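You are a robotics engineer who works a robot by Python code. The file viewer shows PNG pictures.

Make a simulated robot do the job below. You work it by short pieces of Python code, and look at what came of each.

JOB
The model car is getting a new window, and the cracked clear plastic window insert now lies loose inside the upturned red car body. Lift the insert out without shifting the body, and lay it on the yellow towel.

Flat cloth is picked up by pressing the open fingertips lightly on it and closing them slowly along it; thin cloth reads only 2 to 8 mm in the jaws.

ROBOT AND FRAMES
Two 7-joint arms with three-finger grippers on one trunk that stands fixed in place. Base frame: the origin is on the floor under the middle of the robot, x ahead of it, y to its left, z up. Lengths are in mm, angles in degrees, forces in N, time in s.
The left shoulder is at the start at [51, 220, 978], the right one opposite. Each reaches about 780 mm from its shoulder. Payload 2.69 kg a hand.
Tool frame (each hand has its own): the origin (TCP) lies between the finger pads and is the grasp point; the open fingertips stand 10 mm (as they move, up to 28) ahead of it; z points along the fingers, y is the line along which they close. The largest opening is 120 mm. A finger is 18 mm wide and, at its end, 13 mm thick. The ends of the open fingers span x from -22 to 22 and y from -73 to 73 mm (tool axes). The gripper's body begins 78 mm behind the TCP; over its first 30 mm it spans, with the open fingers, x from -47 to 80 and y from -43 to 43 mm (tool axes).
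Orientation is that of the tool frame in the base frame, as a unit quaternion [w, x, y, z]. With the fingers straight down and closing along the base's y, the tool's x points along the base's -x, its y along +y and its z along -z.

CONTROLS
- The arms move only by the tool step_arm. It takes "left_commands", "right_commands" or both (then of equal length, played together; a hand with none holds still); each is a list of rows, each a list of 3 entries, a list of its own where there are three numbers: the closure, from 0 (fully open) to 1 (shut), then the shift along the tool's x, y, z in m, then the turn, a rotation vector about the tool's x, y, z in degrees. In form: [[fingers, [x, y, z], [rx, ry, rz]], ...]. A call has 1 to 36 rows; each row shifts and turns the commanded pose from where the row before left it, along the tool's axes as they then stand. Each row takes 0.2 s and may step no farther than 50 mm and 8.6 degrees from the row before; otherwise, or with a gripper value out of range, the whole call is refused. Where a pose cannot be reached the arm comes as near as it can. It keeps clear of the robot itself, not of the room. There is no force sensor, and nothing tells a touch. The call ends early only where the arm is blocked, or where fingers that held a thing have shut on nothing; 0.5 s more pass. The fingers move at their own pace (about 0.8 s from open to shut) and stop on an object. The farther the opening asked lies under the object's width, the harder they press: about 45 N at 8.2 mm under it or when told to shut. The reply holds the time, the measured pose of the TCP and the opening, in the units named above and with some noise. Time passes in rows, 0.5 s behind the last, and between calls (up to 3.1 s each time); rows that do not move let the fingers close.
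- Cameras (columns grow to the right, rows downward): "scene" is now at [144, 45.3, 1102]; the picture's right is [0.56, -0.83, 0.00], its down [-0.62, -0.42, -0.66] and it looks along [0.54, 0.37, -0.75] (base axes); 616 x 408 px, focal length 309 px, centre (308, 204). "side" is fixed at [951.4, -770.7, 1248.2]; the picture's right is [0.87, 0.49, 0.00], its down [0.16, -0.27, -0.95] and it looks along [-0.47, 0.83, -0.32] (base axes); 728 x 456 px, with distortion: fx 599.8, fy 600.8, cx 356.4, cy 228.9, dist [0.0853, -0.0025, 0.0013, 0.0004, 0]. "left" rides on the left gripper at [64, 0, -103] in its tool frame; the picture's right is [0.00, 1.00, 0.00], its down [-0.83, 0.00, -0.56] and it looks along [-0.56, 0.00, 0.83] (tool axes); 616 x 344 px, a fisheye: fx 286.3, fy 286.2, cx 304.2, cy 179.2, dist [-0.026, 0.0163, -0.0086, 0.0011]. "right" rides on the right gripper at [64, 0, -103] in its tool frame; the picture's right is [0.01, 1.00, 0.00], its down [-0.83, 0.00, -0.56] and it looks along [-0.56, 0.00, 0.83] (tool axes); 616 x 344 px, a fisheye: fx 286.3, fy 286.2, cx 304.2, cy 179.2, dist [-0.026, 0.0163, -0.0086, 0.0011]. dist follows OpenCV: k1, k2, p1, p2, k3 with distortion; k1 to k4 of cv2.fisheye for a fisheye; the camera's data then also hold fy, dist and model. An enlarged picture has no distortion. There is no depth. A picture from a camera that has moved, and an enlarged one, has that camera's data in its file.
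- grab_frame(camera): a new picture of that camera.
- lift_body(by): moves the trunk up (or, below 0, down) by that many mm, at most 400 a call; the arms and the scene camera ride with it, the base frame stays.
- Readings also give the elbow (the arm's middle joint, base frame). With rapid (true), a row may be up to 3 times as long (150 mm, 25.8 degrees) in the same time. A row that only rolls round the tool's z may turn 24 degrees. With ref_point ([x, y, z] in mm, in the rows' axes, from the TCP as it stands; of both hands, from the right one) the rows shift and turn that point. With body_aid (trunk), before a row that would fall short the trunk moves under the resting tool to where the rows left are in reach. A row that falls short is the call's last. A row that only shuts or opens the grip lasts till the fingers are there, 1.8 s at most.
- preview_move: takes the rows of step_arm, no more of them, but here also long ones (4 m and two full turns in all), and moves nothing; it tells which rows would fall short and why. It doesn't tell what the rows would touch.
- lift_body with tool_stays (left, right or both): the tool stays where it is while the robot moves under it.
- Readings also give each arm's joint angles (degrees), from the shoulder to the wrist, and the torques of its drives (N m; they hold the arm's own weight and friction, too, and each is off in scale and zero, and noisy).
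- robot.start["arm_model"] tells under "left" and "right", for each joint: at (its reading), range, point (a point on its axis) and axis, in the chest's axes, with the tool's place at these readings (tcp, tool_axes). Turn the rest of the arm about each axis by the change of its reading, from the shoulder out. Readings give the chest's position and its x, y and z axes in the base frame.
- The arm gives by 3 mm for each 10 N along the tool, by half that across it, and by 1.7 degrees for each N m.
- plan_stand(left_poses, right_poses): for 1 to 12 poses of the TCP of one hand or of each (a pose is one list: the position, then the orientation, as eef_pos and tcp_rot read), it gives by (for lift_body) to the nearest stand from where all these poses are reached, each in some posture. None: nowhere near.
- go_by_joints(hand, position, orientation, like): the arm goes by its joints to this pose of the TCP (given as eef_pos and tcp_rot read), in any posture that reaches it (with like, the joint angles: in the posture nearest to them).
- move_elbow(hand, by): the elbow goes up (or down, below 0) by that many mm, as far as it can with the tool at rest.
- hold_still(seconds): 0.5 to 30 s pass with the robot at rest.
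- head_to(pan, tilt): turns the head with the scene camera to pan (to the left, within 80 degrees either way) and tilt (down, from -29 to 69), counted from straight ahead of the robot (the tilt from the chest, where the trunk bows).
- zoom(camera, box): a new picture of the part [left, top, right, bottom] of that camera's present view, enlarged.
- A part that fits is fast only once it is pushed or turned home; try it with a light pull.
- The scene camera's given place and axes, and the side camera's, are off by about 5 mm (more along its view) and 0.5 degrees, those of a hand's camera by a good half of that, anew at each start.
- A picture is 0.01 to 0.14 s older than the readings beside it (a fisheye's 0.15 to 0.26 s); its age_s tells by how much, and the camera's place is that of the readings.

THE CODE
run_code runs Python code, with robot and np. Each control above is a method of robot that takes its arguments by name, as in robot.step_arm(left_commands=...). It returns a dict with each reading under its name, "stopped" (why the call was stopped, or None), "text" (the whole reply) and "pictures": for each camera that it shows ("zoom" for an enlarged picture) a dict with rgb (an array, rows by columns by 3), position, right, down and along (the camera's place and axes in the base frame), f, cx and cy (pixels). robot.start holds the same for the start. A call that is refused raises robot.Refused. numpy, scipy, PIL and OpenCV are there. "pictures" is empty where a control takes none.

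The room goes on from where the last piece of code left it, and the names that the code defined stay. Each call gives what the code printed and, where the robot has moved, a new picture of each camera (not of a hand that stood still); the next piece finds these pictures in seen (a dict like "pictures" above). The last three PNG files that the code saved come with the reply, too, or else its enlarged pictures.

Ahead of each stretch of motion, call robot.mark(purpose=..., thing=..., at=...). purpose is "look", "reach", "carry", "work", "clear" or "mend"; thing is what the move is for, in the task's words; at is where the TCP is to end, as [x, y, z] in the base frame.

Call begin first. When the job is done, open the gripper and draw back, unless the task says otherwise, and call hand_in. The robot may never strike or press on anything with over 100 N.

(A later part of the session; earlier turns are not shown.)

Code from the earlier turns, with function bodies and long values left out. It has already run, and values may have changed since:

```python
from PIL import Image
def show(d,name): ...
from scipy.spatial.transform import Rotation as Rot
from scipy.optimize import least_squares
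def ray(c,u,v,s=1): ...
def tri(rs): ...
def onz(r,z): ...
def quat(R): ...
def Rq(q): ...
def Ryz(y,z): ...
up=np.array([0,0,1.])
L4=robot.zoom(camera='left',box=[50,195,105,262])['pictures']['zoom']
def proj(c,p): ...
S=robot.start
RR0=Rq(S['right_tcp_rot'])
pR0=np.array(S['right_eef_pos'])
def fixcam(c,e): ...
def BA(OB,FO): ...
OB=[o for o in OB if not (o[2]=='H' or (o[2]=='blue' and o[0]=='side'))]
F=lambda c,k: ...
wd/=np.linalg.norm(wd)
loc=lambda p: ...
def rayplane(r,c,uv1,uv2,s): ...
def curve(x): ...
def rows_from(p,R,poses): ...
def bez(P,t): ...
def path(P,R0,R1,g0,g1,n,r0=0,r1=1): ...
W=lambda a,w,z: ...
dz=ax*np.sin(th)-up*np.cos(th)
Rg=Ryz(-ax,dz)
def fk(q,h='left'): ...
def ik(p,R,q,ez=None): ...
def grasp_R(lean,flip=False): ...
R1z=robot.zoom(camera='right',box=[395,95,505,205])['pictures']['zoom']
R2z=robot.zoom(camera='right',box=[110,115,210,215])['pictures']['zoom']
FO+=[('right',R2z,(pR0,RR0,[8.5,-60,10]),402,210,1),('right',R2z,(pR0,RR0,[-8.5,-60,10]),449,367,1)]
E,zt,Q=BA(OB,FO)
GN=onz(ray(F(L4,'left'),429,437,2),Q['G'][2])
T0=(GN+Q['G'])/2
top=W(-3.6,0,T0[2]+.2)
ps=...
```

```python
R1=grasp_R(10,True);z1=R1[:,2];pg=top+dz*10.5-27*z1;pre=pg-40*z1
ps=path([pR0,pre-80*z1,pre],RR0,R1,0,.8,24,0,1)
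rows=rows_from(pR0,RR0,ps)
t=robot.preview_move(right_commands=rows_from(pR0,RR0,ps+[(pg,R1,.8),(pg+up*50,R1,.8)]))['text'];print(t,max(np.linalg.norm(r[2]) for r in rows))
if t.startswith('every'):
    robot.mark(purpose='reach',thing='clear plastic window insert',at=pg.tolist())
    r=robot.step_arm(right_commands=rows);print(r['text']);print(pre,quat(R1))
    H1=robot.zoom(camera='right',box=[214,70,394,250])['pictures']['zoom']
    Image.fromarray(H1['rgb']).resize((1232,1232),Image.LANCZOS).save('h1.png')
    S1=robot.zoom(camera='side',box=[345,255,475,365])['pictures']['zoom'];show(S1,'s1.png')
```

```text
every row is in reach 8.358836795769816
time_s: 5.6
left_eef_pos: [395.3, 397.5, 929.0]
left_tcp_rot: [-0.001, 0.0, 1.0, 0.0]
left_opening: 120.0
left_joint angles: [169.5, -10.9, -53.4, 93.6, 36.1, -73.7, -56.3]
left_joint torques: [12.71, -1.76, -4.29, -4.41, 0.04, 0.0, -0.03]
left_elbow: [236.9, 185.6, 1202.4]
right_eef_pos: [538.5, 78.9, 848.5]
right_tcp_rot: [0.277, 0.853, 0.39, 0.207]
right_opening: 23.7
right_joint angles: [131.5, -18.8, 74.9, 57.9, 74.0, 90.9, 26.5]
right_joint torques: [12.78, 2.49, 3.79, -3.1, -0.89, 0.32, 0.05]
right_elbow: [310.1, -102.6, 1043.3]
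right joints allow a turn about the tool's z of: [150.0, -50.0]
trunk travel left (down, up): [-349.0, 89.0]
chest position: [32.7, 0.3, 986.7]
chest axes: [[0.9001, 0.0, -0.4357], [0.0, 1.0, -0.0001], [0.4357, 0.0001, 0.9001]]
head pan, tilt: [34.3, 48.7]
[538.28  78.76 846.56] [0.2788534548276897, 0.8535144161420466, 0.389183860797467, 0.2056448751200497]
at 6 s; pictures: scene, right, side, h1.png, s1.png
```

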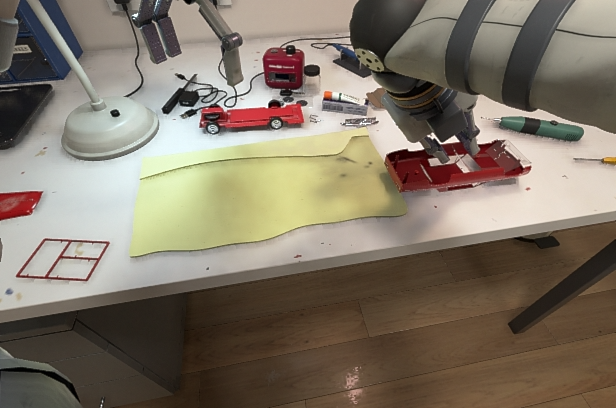

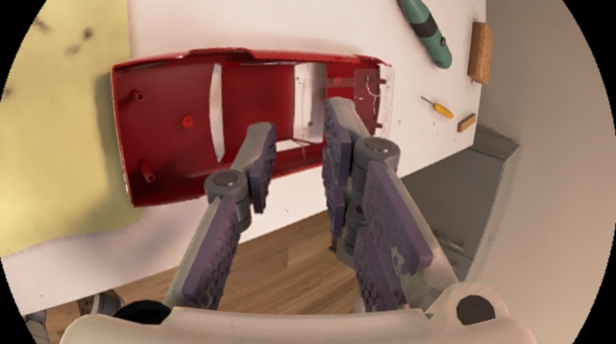

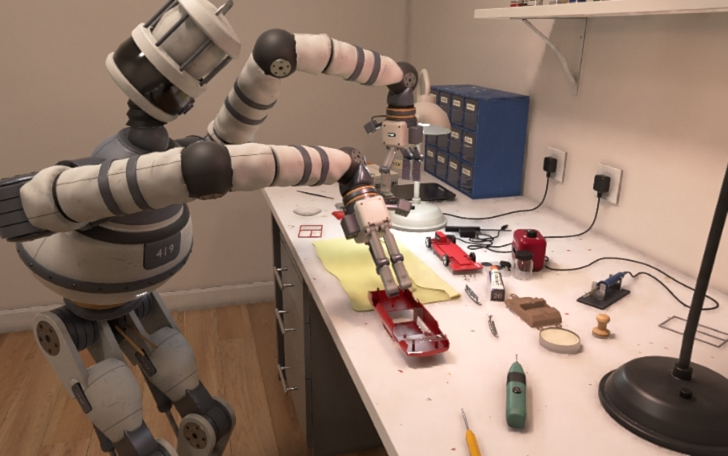

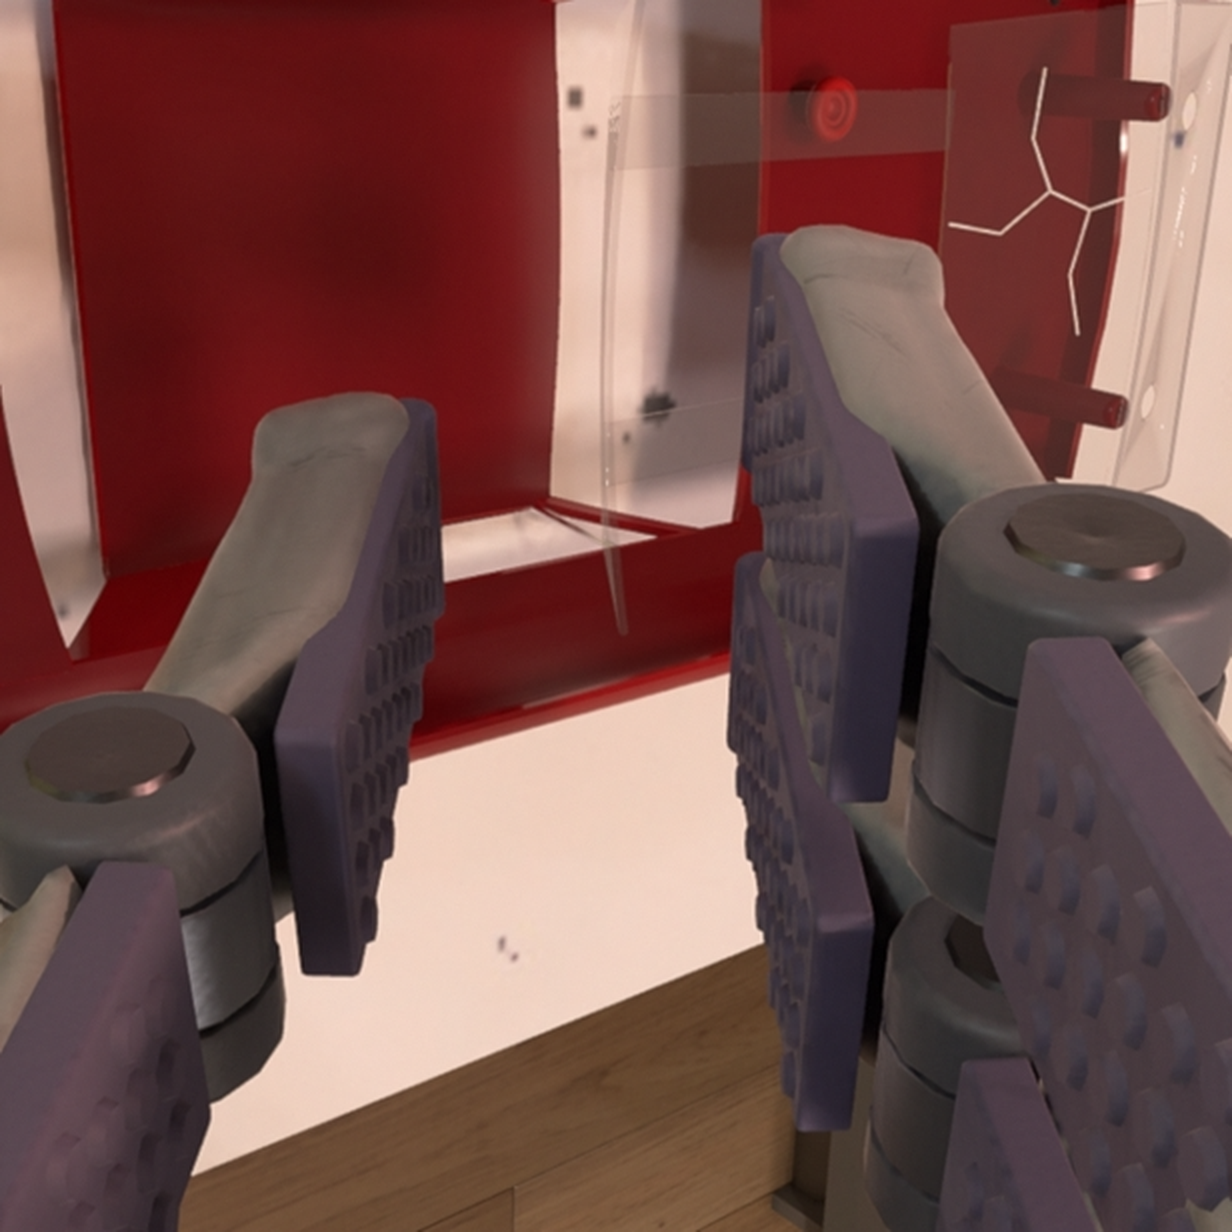

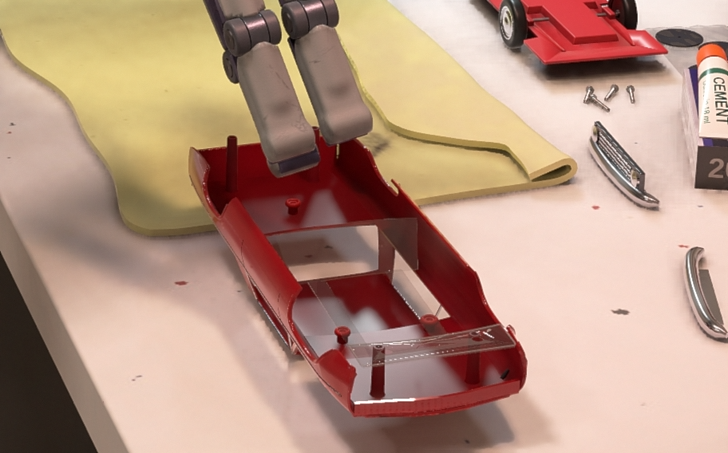

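```python
pc=np.array(r['right_eef_pos']);Rc=Rq(r['right_tcp_rot'])
c0=F(S['pictures']['right'],'right')
camT=dict(position=RR0.T@(c0['position']-pR0),right=RR0.T@c0['right'],down=RR0.T@c0['down'],along=RR0.T@c0['along'])
def toolcam(c): d=dict(c);d.update(camT);return d
hT=toolcam(H1);print(camT)
def onx(rr,x): o,d=rr;return o+d*(x-o[0])/d[0]
for x,uv in [(21.5,(754,238)),(4.5,(742,467)),(-4.5,(737,558)),(-21.5,(728,748)),(8.5,(435,404)),(-8.5,(444,613))]: print('tip',onx(ray(hT,*uv,2),x))
Q['GN']=GN
ob=dict(studF=(836,107),postF=(1157,101),postN=(1115,412),holeF=(1189,108),holeN=(1148,401),crack1=(1050,191),crack2=(1089,210),GN=(623,633),dk1=(575,97),blue=(1179,138))
def pnp(cam,ob,p,R,s=2):
    def res(x):
        Rn=R@Rot.from_rotvec(np.radians(x[3:])).as_matrix();pn=p+R@x[:3];o_=[]
        for n,uv in ob.items():
            o,d=ray(cam,*uv,s);o_.append(np.cross(Rn.T@(Q[n]-pn)-o,d)/.25)
        return np.r_[np.concatenate(o_),x[:3]/3,x[3:]/.5]
    z=least_squares(res,np.zeros(6));print('pnp',z.x,np.abs(z.fun).max()*.25)
    return p+R@z.x[:3],R@Rot.from_rotvec(np.radians(z.x[3:])).as_matrix()
pe,Re=pnp(hT,ob,pc,Rc)
for n,p in [('top',top),('G',Q['G']),('GN',GN),('bottom',W(10.5,0,T0[2]-16.8))]:
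    t=Re.T@(p-pe);print(n,t,proj(hT,t)*2+.5)
H2=robot.zoom(camera='right',box=[260,50,360,175])['pictures']['zoom']
Image.fromarray(H2['rgb']).resize((1232,1232),Image.LANCZOS).save('h1.png')
C2=robot.zoom(camera='scene',box=[410,120,512,188])['pictures']['zoom']
Image.fromarray(C2['rgb']).resize((1232,816),Image.LANCZOS).save('c1.png')
```

```text
{'position': array([  61.94,    0.06, -100.38]), 'right': array([ 0.01,  1.  , -0.01]), 'down': array([-0.83,  0.01, -0.55]), 'along': array([-0.55,  0.02,  0.83])}
tip [21.5  11.86 29.16]
tip [ 4.5  11.68 26.64]
tip [-4.5  11.89 28.88]
tip [-21.5   11.82  26.73]
tip [  8.5  -11.98  28.97]
tip [ -8.5  -11.82  26.63]
pnp [-1.14 -1.67 -1.19  0.6  -0.43 -0.62] 0.3095019976916855
top [ 2.65  1.17 59.23] [603.99 337.9 ]
G [31.76  4.23 66.71] [641.55 -13.15]
GN [-27.35   3.45  56.5 ] [624.26 634.05]
bottom [-1.12  1.47 80.99] [605.77 298.04]
at 6 s; pictures: h1.png, c1.png
```

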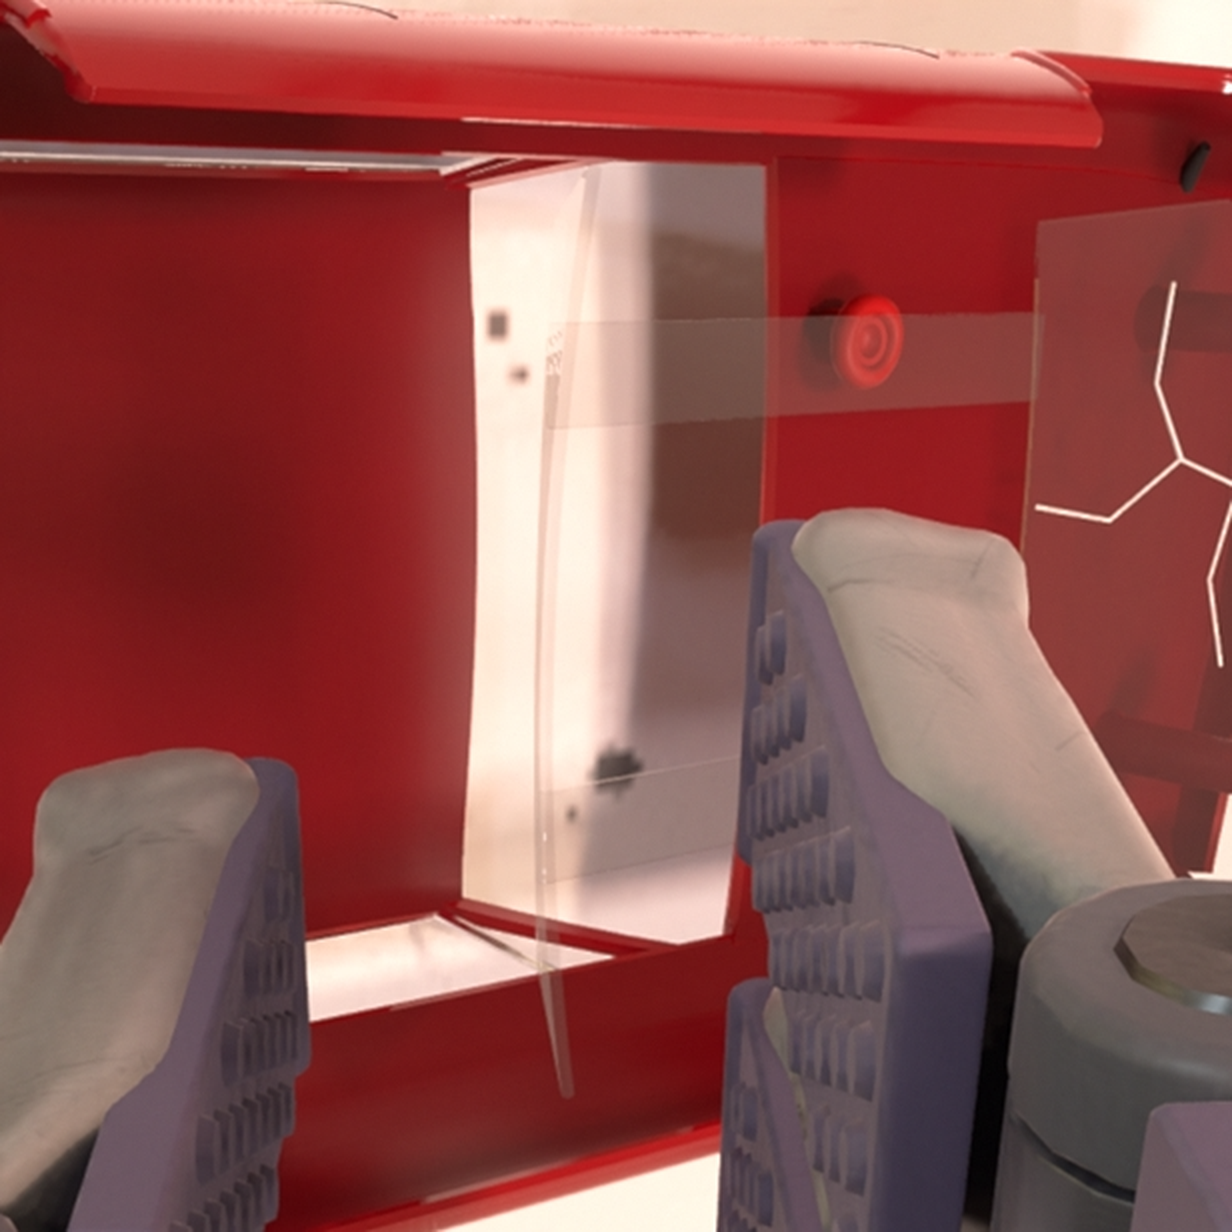

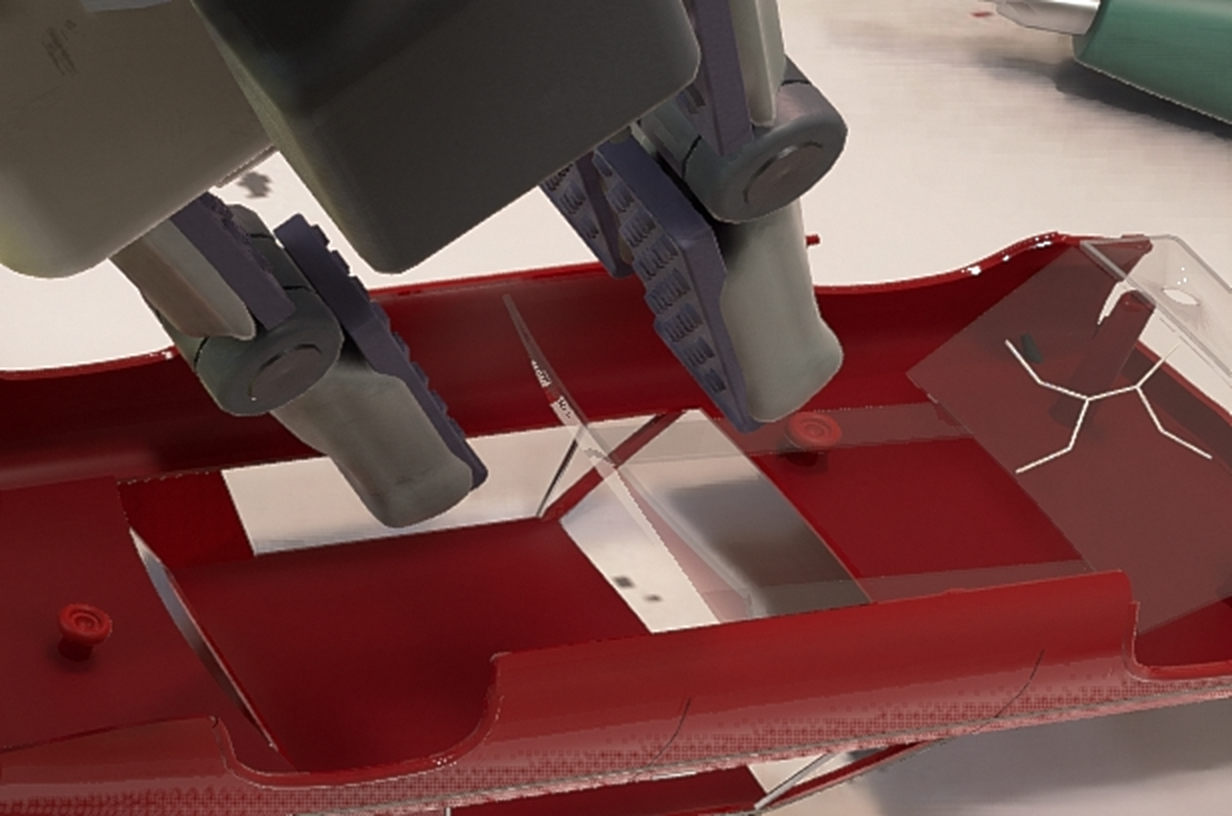

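```python
def ease(n):
    u=np.arange(n+1)/n;return np.diff(u*u*(3-2*u))
d=np.array([1.6,1.8,43.]);rv=np.array([0,0,.7])
robot.mark(purpose='reach',thing='clear plastic window insert',at=(pc+Rc@d).tolist())
r=robot.step_arm(right_commands=[[.87,(d*k/1000).tolist(),(rv*k).tolist()] for k in ease(7)]);print(r['text'])
H3=robot.zoom(camera='right',box=[214,70,394,250])['pictures']['zoom']
Image.fromarray(H3['rgb']).resize((1232,1232),Image.LANCZOS).save('h1.png')
S3=robot.zoom(camera='side',box=[370,298,465,358])['pictures']['zoom'];show(S3,'s1.png')
C3=robot.zoom(camera='scene',box=[440,120,542,188])['pictures']['zoom'];show(C3,'c1.png')
```

```text
time_s: 7.3
left_eef_pos: [395.4, 397.5, 929.2]
left_tcp_rot: [-0.001, 0.0, 1.0, 0.0]
left_opening: 120.0
left_joint angles: [169.5, -10.9, -53.4, 93.6, 36.1, -73.8, -56.3]
left_joint torques: [12.15, -1.53, -4.13, -4.35, -0.01, 0.01, -0.07]
left_elbow: [236.9, 185.6, 1202.4]
right_eef_pos: [565.1, 66.0, 815.4]
right_tcp_rot: [0.277, 0.855, 0.386, 0.208]
right_opening: 15.3
right_joint angles: [127.1, -18.6, 71.8, 53.2, 71.6, 86.5, 24.8]
right_joint torques: [13.5, 2.45, 3.6, -2.33, -0.97, 0.19, 0.07]
right_elbow: [314.0, -104.4, 1021.5]
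right joints allow a turn about the tool's z of: [150.0, -110.0]
trunk travel left (down, up): [-349.0, 89.0]
chest position: [32.8, 0.2, 986.7]
chest axes: [[0.9, 0.0, -0.4358], [0.0, 1.0, 0.0], [0.4358, 0.0, 0.9]]
head pan, tilt: [34.3, 48.7]
at 7 s; pictures: scene, right, side, h1.png, s1.png, c1.png
```

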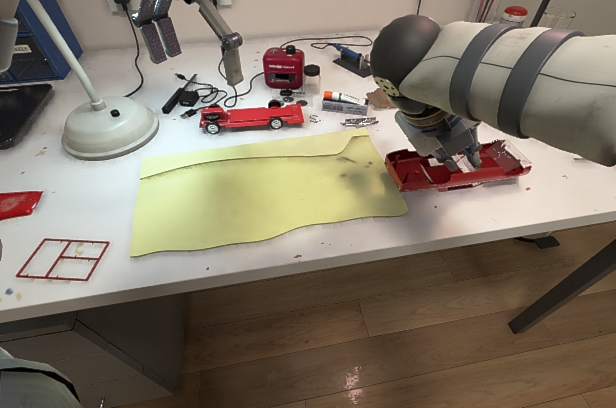

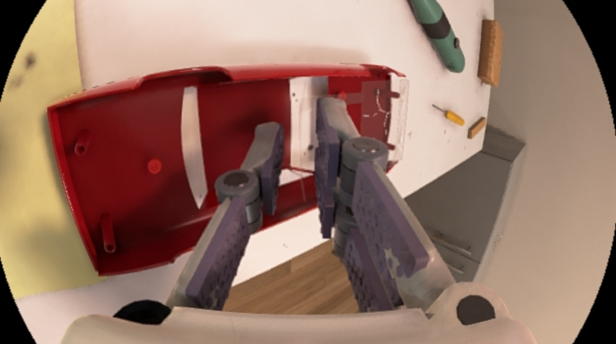

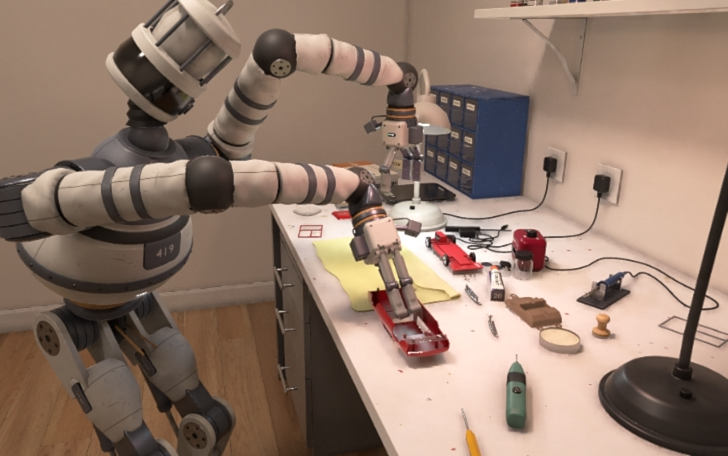

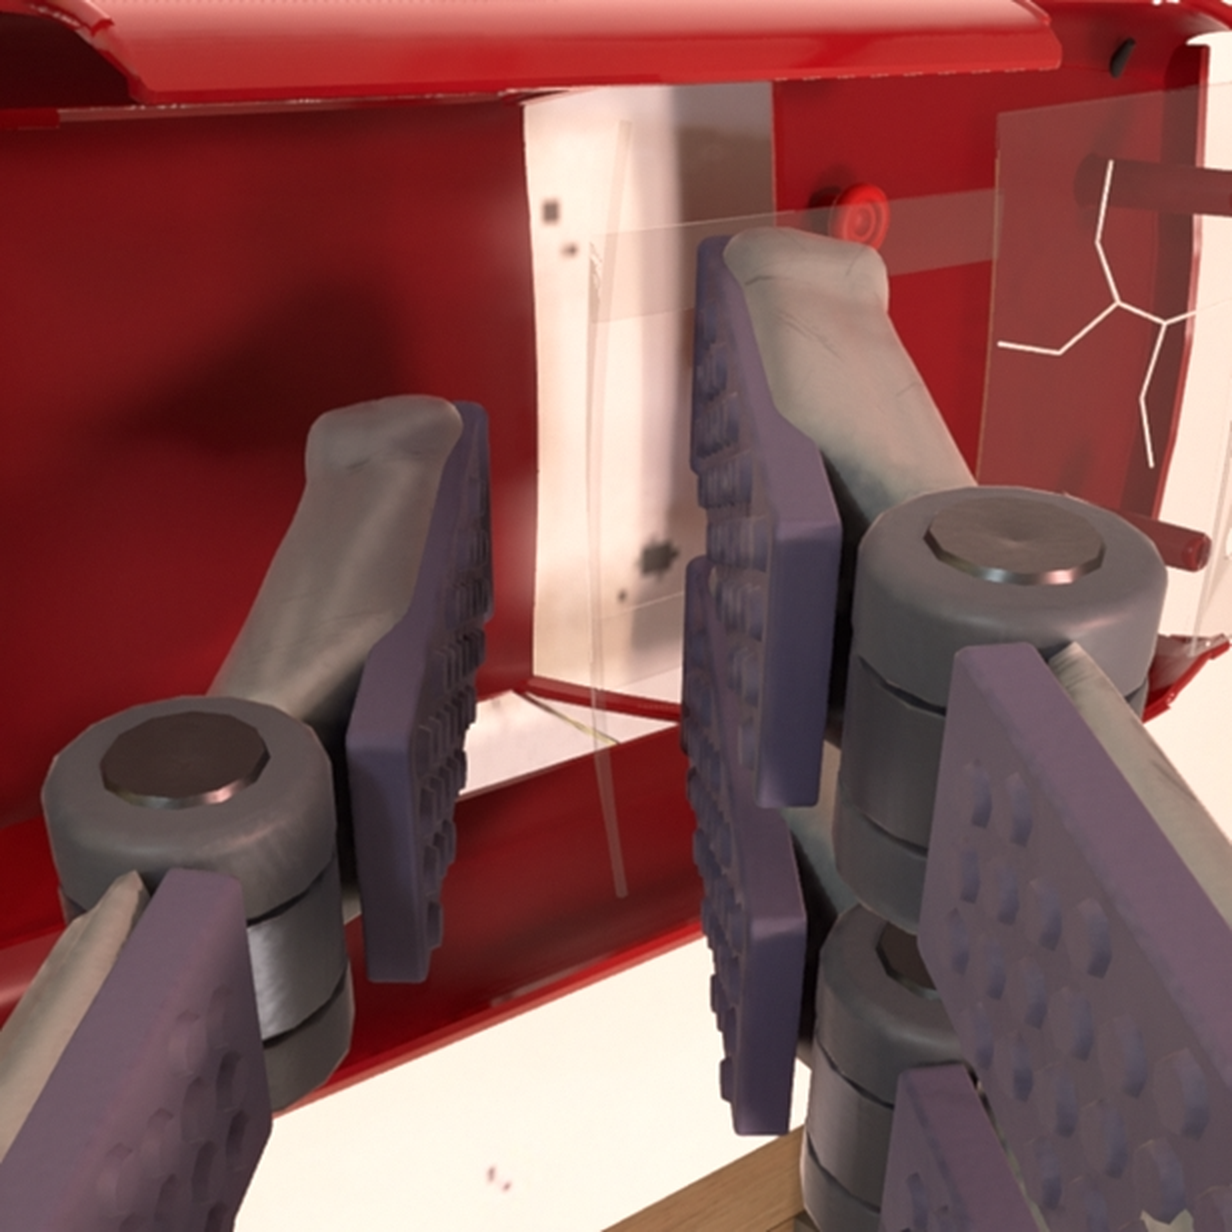

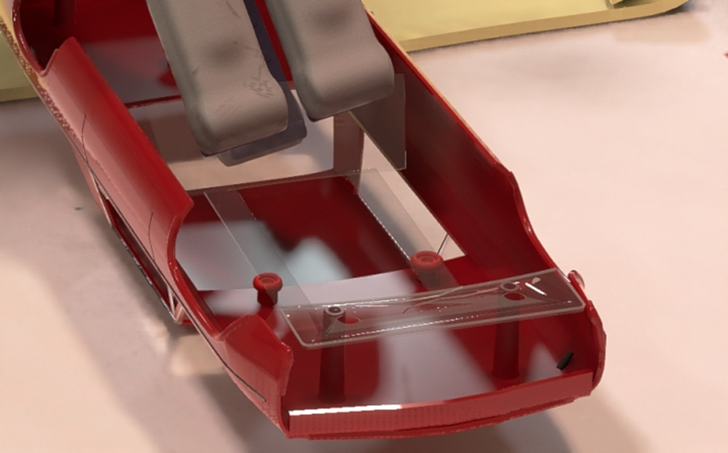

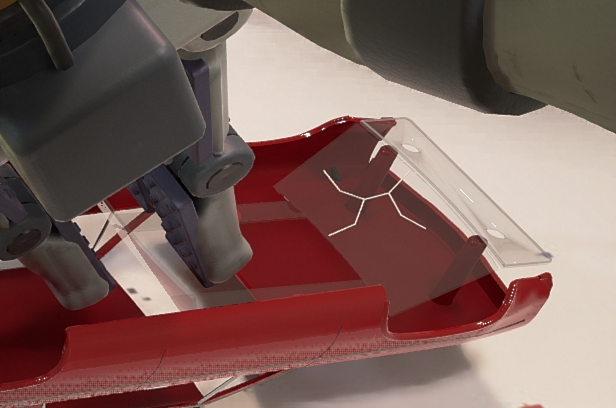

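```python
zz=[0,0,0]
r=robot.step_arm(right_commands=[[.9,zz,zz],[.95,zz,zz],[1,zz,zz]]);print(r['text'])
def looks(sb=[370,298,465,358],cb=[440,120,542,188],hb=[240,50,420,230]):
    H=robot.zoom(camera='right',box=hb)['pictures']['zoom']
    Image.fromarray(H['rgb']).resize((1232,1232),Image.LANCZOS).save('h1.png')
    S_=robot.zoom(camera='side',box=sb)['pictures']['zoom'];im=Image.fromarray(S_['rgb']);im.resize((im.width*2,im.height*2),Image.LANCZOS).save('s1.png')
    C=robot.zoom(camera='scene',box=cb)['pictures']['zoom'];im=Image.fromarray(C['rgb']);im.resize((im.width*2,im.height*2),Image.LANCZOS).save('c1.png')
    return H,S_,C
H4,S4,C4=looks()
```

```text
time_s: 8.5
left_eef_pos: [395.3, 397.5, 929.2]
left_tcp_rot: [-0.001, 0.0, 1.0, 0.0]
left_opening: 120.0
left_joint angles: [169.5, -10.9, -53.4, 93.5, 36.1, -73.8, -56.2]
left_joint torques: [12.32, -2.11, -4.37, -4.46, -0.03, 0.04, -0.02]
left_elbow: [236.9, 185.6, 1202.4]
right_eef_pos: [565.0, 65.9, 815.5]
right_tcp_rot: [0.277, 0.855, 0.386, 0.208]
right_opening: 2.2
right_joint angles: [127.1, -18.6, 71.7, 53.3, 71.6, 86.5, 24.8]
right_joint torques: [13.37, 1.51, 3.48, -2.77, -0.83, 0.22, 0.02]
right_elbow: [314.0, -104.4, 1021.5]
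right joints allow a turn about the tool's z of: [150.0, -110.0]
trunk travel left (down, up): [-349.0, 89.0]
chest position: [32.7, 0.2, 986.7]
chest axes: [[0.9001, 0.0, -0.4357], [0.0, 1.0, 0.0], [0.4357, 0.0, 0.9001]]
head pan, tilt: [34.3, 48.7]
at 9 s; pictures: scene, right, side, h1.png, s1.png, c1.png
```

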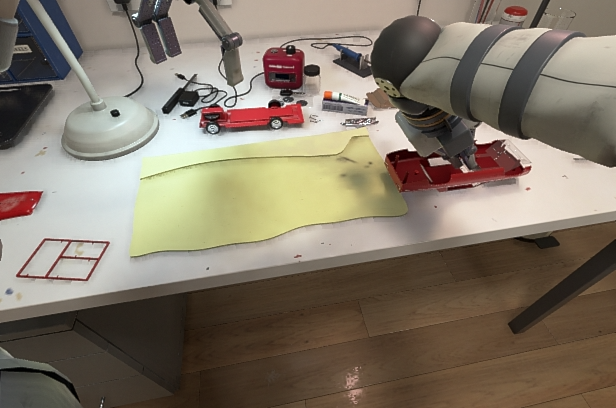

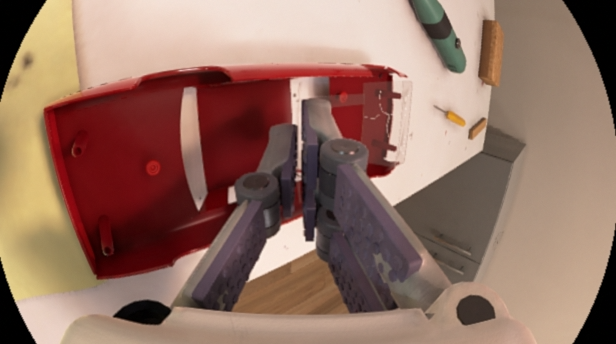

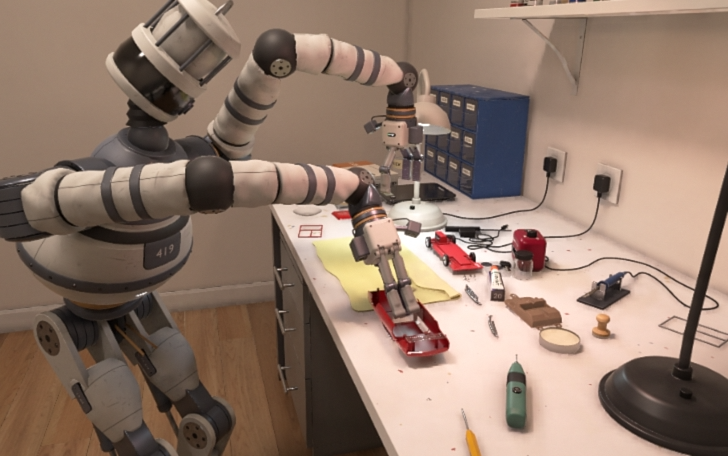

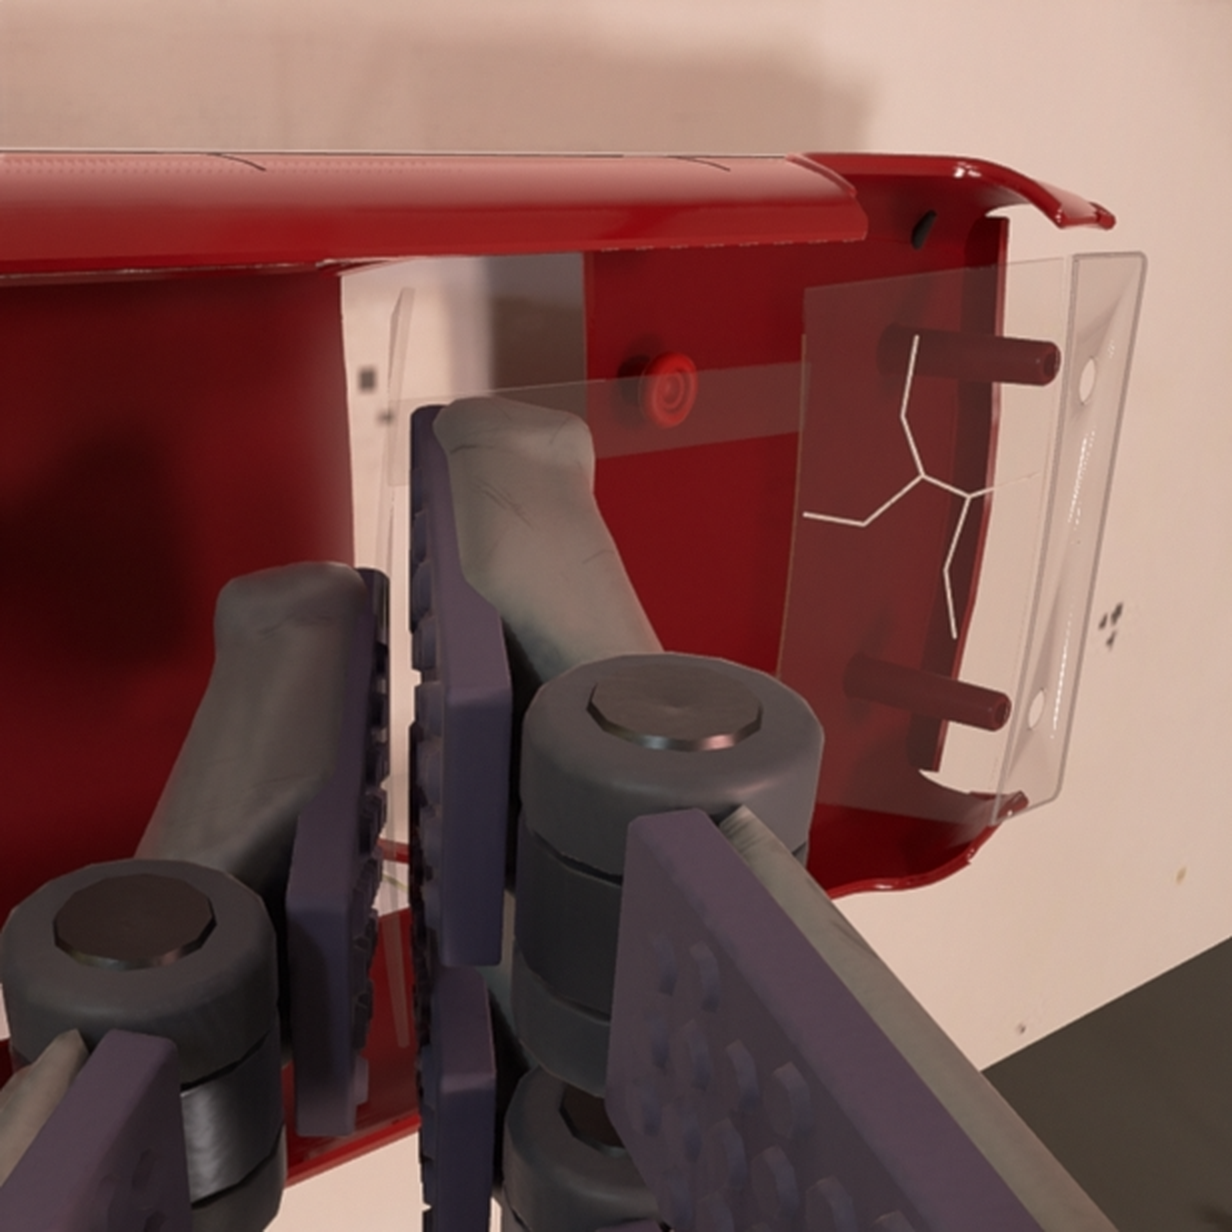

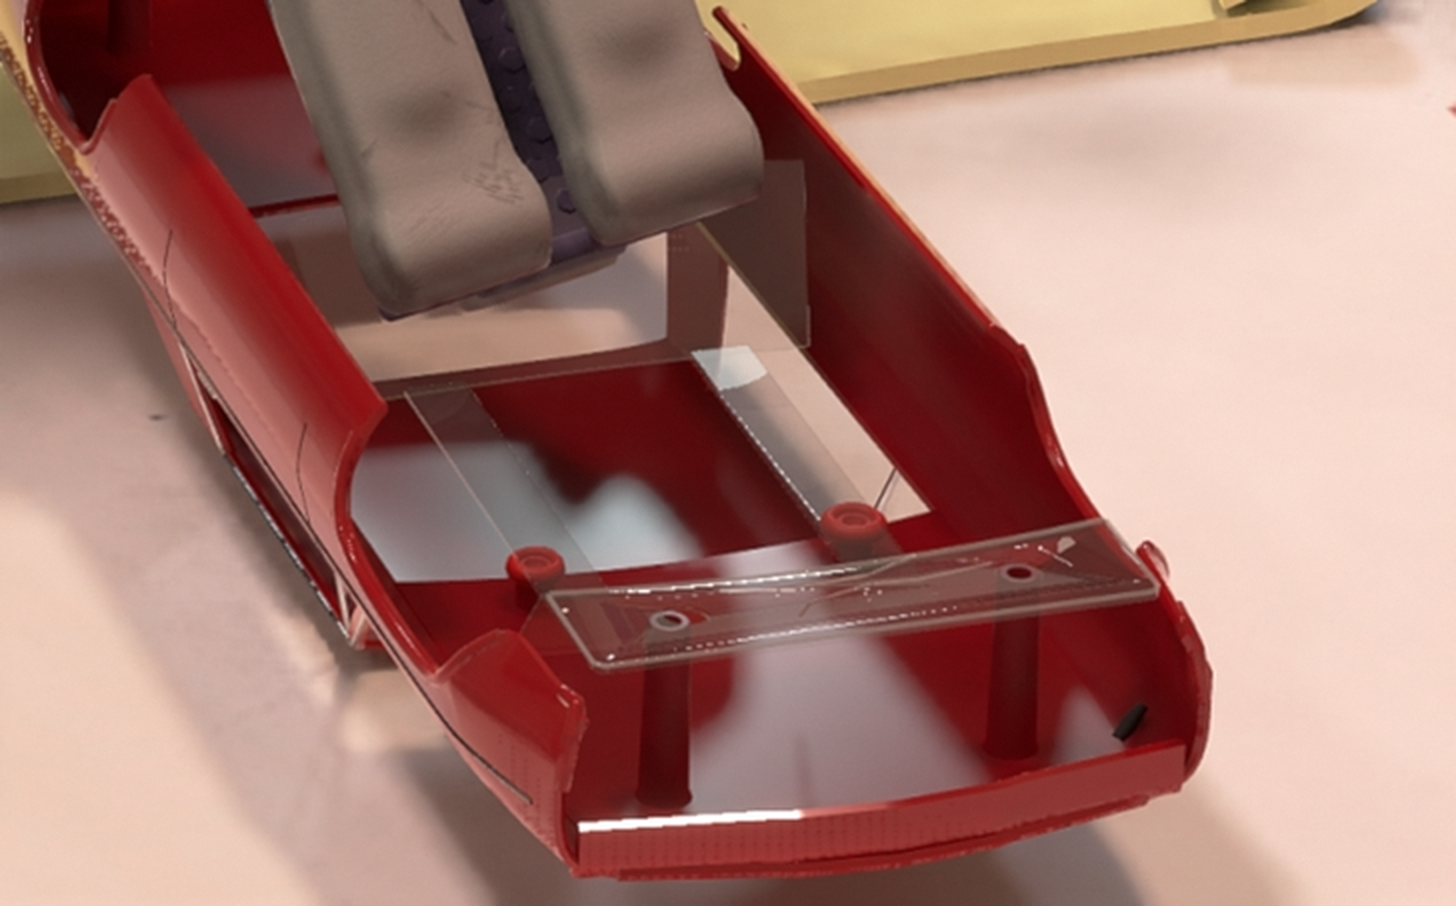

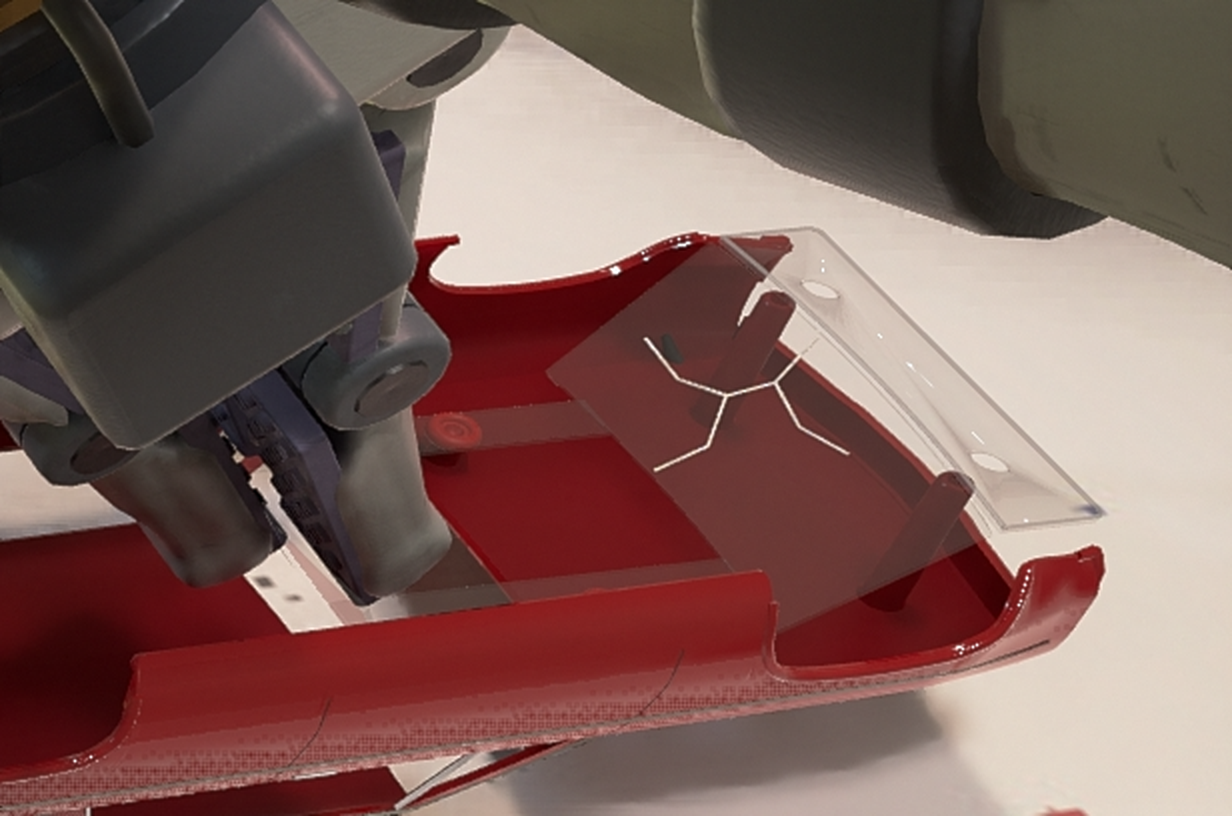

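```python
pc=np.array(r['right_eef_pos']);Rc=Rq(r['right_tcp_rot']);pG,RG=pc.copy(),Rc.copy()
tg=pc+up*45-wd*1
robot.mark(purpose='carry',thing='clear plastic window insert',at=tg.tolist())
r=robot.step_arm(right_commands=rows_from(pc,Rc,path([pc,tg],Rc,Rc,1,1,8)));print(r['text'])
H5,S5,C5=looks(sb=[355,275,475,360],cb=[420,90,570,200])
```

```text
time_s: 10.5
left_eef_pos: [395.3, 397.6, 929.1]
left_tcp_rot: [-0.001, 0.0, 1.0, 0.0]
left_opening: 120.0
left_joint angles: [169.5, -10.9, -53.4, 93.5, 36.1, -73.8, -56.2]
left_joint torques: [12.39, -1.72, -4.47, -4.19, 0.01, 0.03, -0.04]
left_elbow: [236.9, 185.6, 1202.4]
right_eef_pos: [563.9, 65.6, 861.3]
right_tcp_rot: [0.277, 0.855, 0.386, 0.208]
right_opening: 2.2
right_joint angles: [131.8, -18.1, 74.9, 52.5, 74.1, 89.3, 21.2]
right_joint torques: [13.79, 3.55, 3.45, -2.88, -0.98, 0.2, 0.04]
right_elbow: [309.9, -105.1, 1046.0]
right joints allow a turn about the tool's z of: [150.0, -190.0]
trunk travel left (down, up): [-349.0, 89.0]
chest position: [32.7, 0.3, 986.7]
chest axes: [[0.9001, 0.0, -0.4358], [0.0, 1.0, -0.0001], [0.4358, 0.0001, 0.9001]]
head pan, tilt: [34.3, 48.7]
at 11 s; pictures: scene, right, side, h1.png, s1.png, c1.png
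```

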